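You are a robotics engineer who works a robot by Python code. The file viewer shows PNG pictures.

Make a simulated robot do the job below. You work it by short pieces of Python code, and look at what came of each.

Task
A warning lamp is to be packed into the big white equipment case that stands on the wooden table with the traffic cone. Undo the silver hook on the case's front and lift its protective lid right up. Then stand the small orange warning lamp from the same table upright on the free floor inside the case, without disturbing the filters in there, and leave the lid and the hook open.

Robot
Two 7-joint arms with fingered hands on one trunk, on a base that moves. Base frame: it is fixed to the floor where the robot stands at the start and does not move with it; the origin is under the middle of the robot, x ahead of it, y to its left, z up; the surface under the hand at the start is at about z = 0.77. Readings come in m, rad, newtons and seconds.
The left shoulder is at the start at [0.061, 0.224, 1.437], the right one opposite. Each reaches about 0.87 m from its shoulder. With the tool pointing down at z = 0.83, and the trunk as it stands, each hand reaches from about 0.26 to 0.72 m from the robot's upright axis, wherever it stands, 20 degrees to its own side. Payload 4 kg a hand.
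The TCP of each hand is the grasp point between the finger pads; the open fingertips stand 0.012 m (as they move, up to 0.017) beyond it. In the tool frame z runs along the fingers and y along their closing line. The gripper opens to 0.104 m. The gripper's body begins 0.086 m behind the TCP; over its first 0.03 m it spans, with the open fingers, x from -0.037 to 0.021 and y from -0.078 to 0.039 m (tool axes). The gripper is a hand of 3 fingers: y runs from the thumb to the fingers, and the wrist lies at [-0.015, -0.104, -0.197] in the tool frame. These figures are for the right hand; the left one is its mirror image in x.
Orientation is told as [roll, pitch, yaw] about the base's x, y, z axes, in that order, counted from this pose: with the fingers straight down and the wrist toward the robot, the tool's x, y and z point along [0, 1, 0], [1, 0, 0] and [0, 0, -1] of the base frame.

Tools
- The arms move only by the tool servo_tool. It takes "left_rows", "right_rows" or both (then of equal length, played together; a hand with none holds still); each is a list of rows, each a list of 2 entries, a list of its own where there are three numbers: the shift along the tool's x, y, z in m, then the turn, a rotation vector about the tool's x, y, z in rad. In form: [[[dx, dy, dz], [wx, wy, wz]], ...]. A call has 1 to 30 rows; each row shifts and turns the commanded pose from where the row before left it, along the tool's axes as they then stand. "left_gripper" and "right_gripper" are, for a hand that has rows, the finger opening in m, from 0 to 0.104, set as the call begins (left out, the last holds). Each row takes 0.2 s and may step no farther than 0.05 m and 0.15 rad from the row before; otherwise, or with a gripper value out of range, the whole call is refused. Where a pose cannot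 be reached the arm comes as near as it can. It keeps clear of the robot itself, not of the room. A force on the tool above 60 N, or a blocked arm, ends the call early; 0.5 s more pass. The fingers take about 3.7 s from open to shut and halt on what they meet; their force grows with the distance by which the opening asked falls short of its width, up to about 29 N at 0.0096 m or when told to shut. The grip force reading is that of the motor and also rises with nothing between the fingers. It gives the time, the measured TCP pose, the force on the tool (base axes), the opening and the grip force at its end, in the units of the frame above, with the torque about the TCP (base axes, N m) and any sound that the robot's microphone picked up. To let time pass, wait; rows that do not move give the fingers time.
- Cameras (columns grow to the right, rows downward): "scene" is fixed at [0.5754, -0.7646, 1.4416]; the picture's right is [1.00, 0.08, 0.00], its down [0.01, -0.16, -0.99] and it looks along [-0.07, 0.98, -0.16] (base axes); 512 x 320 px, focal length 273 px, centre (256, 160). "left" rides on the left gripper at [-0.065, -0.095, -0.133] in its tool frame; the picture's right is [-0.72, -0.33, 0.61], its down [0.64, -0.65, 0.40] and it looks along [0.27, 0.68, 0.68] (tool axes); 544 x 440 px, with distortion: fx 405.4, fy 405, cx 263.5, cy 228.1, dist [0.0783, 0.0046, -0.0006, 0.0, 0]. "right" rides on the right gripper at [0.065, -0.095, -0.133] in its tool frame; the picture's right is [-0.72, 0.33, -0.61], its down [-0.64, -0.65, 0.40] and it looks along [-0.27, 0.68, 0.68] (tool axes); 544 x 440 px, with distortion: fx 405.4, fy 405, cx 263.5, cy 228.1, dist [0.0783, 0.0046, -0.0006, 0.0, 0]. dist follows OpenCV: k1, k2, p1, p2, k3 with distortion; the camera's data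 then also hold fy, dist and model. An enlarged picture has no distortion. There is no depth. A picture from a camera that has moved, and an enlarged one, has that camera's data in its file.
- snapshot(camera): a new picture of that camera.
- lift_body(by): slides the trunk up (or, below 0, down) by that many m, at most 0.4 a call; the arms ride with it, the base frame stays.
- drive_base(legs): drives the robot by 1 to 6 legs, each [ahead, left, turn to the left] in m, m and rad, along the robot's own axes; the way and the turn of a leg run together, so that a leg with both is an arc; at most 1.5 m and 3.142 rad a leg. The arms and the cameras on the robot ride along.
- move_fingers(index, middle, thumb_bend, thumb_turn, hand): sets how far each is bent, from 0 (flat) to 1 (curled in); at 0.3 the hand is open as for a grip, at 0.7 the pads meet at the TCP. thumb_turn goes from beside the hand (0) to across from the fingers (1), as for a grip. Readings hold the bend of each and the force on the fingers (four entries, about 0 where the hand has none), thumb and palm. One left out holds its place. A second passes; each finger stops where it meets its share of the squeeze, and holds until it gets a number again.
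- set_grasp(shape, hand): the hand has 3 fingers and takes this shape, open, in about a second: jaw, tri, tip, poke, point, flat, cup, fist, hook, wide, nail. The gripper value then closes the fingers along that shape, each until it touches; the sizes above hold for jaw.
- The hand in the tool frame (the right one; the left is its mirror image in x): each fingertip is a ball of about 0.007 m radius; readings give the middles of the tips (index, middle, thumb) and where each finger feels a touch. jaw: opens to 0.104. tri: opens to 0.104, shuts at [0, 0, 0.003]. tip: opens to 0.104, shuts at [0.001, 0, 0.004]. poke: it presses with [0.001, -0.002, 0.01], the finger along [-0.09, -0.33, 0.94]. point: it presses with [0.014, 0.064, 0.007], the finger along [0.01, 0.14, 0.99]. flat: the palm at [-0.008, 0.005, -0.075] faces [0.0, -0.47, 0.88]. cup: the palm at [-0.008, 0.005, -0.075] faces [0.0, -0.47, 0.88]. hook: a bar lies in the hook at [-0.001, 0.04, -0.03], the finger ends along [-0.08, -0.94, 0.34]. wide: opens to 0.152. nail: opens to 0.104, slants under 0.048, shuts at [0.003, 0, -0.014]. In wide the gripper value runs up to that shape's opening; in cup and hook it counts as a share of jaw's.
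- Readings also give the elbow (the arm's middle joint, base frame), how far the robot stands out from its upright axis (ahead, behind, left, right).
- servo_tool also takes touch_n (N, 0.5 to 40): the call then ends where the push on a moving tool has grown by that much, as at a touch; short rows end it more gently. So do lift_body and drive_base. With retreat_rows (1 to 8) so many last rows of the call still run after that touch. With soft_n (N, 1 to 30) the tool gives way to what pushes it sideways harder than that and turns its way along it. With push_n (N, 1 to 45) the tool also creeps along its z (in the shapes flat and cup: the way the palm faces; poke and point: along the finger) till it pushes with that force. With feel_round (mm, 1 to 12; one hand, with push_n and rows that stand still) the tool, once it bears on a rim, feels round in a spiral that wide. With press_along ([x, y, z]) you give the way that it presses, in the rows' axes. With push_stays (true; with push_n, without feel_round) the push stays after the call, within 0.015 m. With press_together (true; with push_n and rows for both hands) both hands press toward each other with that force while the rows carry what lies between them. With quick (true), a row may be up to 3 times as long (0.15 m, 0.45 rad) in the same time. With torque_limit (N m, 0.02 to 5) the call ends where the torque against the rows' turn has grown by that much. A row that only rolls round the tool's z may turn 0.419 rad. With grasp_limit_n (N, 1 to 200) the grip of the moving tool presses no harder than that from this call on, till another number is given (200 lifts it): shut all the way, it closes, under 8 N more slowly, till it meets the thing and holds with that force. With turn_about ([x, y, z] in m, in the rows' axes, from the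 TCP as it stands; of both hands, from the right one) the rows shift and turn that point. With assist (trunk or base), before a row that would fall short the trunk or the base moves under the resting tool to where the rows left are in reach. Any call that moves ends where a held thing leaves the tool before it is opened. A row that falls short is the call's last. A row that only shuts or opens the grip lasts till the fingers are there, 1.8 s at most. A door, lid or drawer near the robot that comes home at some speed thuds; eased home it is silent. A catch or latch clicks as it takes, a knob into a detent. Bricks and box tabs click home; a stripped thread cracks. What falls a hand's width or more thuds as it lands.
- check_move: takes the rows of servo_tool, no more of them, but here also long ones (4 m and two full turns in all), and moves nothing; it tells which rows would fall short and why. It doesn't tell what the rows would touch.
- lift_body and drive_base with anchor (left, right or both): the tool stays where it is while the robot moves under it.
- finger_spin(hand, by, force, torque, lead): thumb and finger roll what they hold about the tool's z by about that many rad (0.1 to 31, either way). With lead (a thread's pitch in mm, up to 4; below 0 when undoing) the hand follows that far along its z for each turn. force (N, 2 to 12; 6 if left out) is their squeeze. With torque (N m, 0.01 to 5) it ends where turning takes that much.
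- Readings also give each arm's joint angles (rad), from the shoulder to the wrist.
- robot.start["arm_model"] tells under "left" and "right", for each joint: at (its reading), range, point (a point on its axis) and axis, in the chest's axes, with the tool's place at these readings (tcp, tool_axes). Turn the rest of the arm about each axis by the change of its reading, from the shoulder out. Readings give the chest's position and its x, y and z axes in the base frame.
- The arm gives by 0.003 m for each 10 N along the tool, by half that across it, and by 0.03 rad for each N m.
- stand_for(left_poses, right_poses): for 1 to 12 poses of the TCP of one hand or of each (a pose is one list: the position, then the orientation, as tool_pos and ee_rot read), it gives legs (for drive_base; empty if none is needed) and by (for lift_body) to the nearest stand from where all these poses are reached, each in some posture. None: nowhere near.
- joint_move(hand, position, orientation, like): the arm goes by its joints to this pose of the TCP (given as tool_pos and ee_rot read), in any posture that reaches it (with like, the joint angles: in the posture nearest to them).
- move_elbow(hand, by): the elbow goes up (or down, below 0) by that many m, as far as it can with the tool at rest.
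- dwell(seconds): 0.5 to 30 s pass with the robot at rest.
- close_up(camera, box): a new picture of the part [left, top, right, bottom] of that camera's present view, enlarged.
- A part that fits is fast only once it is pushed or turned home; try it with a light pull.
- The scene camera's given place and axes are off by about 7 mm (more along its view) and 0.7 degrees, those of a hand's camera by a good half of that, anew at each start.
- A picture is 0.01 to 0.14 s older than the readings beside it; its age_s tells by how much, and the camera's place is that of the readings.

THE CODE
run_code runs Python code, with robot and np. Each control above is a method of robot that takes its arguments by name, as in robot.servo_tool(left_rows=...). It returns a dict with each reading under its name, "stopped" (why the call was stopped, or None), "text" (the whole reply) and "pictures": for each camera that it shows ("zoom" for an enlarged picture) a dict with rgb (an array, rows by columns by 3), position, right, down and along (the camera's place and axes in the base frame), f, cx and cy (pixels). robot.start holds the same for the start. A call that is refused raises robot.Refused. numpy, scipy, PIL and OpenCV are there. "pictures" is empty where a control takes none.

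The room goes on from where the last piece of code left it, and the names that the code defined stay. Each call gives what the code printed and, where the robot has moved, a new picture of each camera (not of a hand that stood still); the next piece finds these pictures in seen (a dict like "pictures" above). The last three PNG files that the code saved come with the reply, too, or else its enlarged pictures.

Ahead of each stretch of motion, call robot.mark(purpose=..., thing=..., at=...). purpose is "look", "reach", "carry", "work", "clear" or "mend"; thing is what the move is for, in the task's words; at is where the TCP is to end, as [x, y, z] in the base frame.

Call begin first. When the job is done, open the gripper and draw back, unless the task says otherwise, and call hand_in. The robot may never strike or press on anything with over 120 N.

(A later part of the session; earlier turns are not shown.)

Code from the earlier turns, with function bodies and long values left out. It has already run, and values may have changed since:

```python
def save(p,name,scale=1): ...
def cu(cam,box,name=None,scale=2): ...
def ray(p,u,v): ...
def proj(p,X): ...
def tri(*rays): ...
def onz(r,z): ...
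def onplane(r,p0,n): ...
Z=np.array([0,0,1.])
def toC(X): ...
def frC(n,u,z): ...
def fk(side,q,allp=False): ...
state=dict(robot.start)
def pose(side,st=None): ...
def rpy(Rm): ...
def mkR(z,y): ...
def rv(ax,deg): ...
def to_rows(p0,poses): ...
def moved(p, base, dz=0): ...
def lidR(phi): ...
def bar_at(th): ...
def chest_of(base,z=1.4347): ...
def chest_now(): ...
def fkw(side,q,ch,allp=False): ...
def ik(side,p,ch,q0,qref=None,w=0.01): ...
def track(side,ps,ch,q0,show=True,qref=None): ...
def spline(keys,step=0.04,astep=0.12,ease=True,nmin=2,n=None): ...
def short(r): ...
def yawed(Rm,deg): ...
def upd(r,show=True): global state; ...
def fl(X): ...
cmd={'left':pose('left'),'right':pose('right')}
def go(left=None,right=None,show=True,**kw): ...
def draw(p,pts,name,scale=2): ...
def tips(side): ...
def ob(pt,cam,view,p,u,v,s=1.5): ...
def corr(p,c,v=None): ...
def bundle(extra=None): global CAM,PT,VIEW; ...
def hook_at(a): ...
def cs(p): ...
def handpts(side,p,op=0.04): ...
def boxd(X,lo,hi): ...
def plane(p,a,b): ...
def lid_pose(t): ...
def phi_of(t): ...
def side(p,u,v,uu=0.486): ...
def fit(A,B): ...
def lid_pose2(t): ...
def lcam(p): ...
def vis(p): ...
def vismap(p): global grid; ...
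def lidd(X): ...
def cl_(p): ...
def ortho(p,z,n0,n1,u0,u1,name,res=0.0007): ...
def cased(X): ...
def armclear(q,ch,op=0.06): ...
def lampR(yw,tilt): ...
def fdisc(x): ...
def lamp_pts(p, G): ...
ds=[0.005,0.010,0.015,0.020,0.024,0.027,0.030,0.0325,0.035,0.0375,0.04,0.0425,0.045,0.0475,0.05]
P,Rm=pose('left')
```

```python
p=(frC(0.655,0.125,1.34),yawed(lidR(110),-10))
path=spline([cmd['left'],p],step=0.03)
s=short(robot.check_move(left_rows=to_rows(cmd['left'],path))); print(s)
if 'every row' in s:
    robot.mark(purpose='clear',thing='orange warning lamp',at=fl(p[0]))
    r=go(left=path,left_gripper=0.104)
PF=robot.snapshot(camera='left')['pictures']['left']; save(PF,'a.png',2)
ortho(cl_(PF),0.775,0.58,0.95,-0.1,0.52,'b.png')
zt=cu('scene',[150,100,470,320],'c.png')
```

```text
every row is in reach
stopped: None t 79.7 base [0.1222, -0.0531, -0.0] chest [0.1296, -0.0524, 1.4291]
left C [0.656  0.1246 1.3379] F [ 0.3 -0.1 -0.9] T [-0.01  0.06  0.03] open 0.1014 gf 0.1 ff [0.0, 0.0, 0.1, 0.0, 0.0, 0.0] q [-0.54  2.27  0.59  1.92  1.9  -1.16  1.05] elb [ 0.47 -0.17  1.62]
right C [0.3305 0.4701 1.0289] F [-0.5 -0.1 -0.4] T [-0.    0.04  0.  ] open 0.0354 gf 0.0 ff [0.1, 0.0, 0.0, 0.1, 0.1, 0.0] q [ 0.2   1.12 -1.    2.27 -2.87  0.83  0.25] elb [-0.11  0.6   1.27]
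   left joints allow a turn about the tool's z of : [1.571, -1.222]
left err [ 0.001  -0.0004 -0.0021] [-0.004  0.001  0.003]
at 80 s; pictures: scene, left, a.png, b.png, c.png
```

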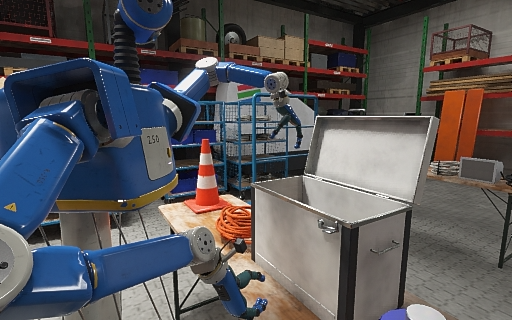

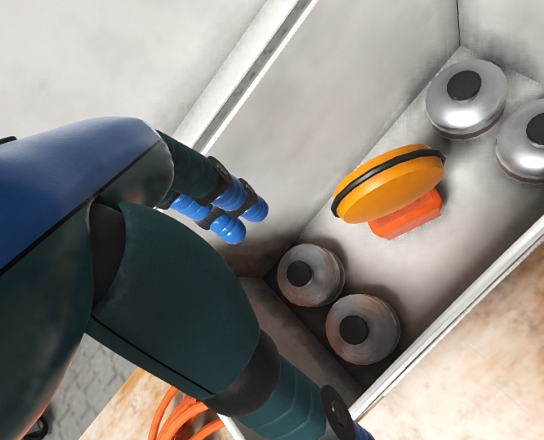

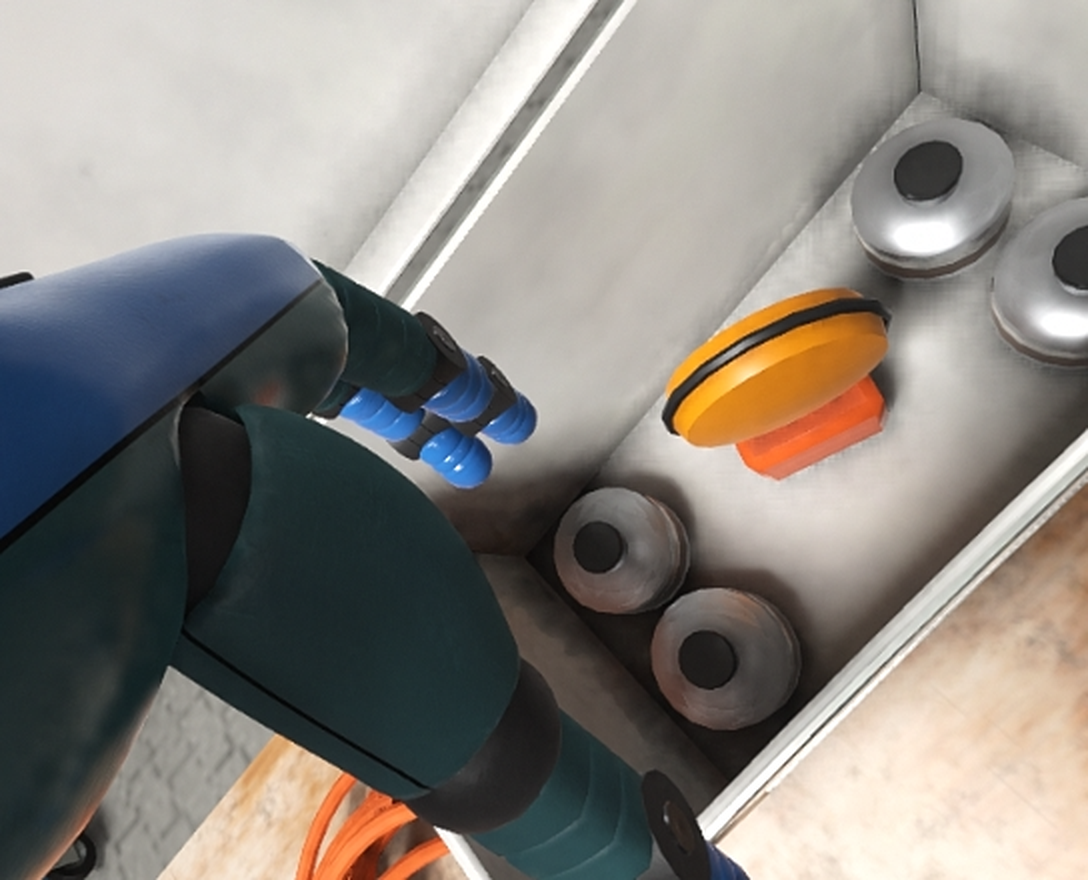

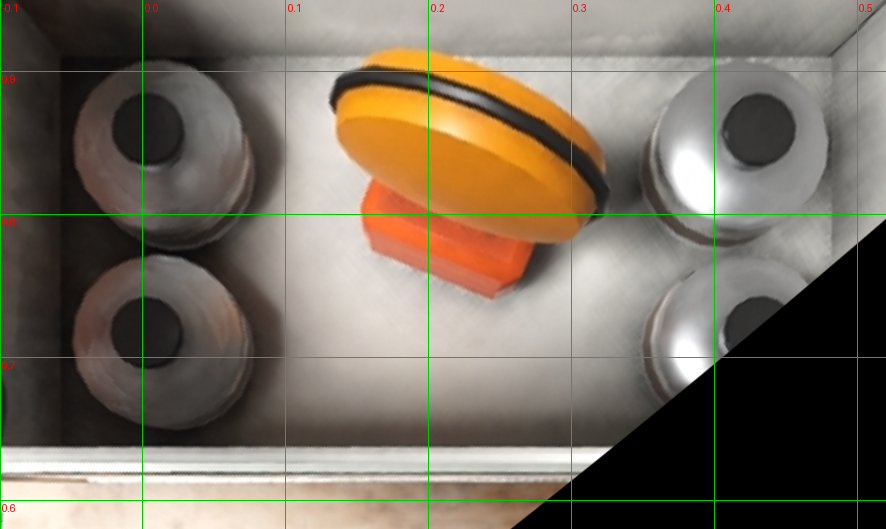

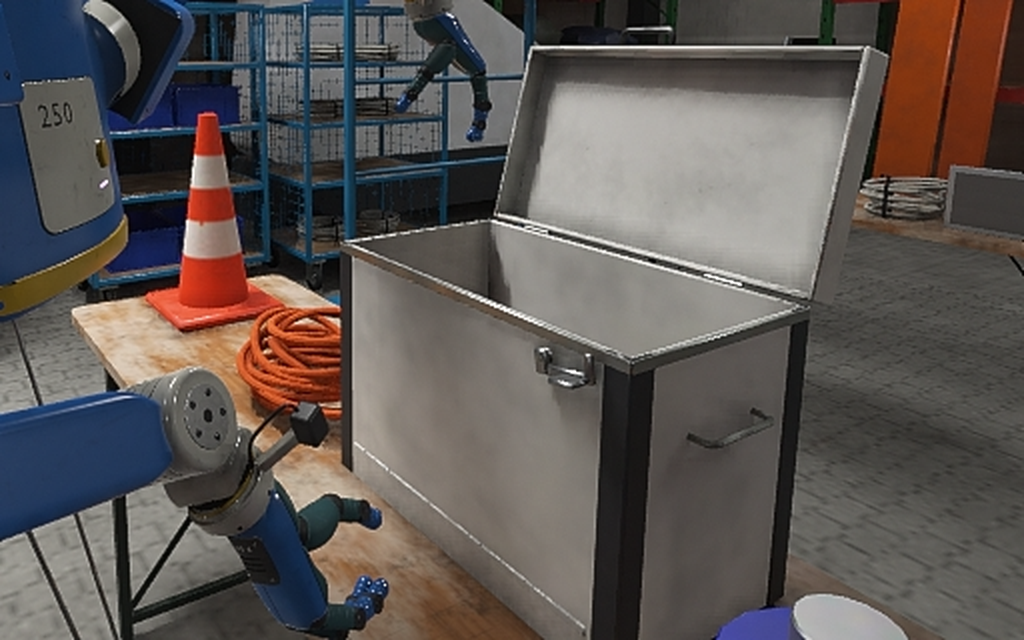

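Request:
hand_in()

```text
Handed in.
```

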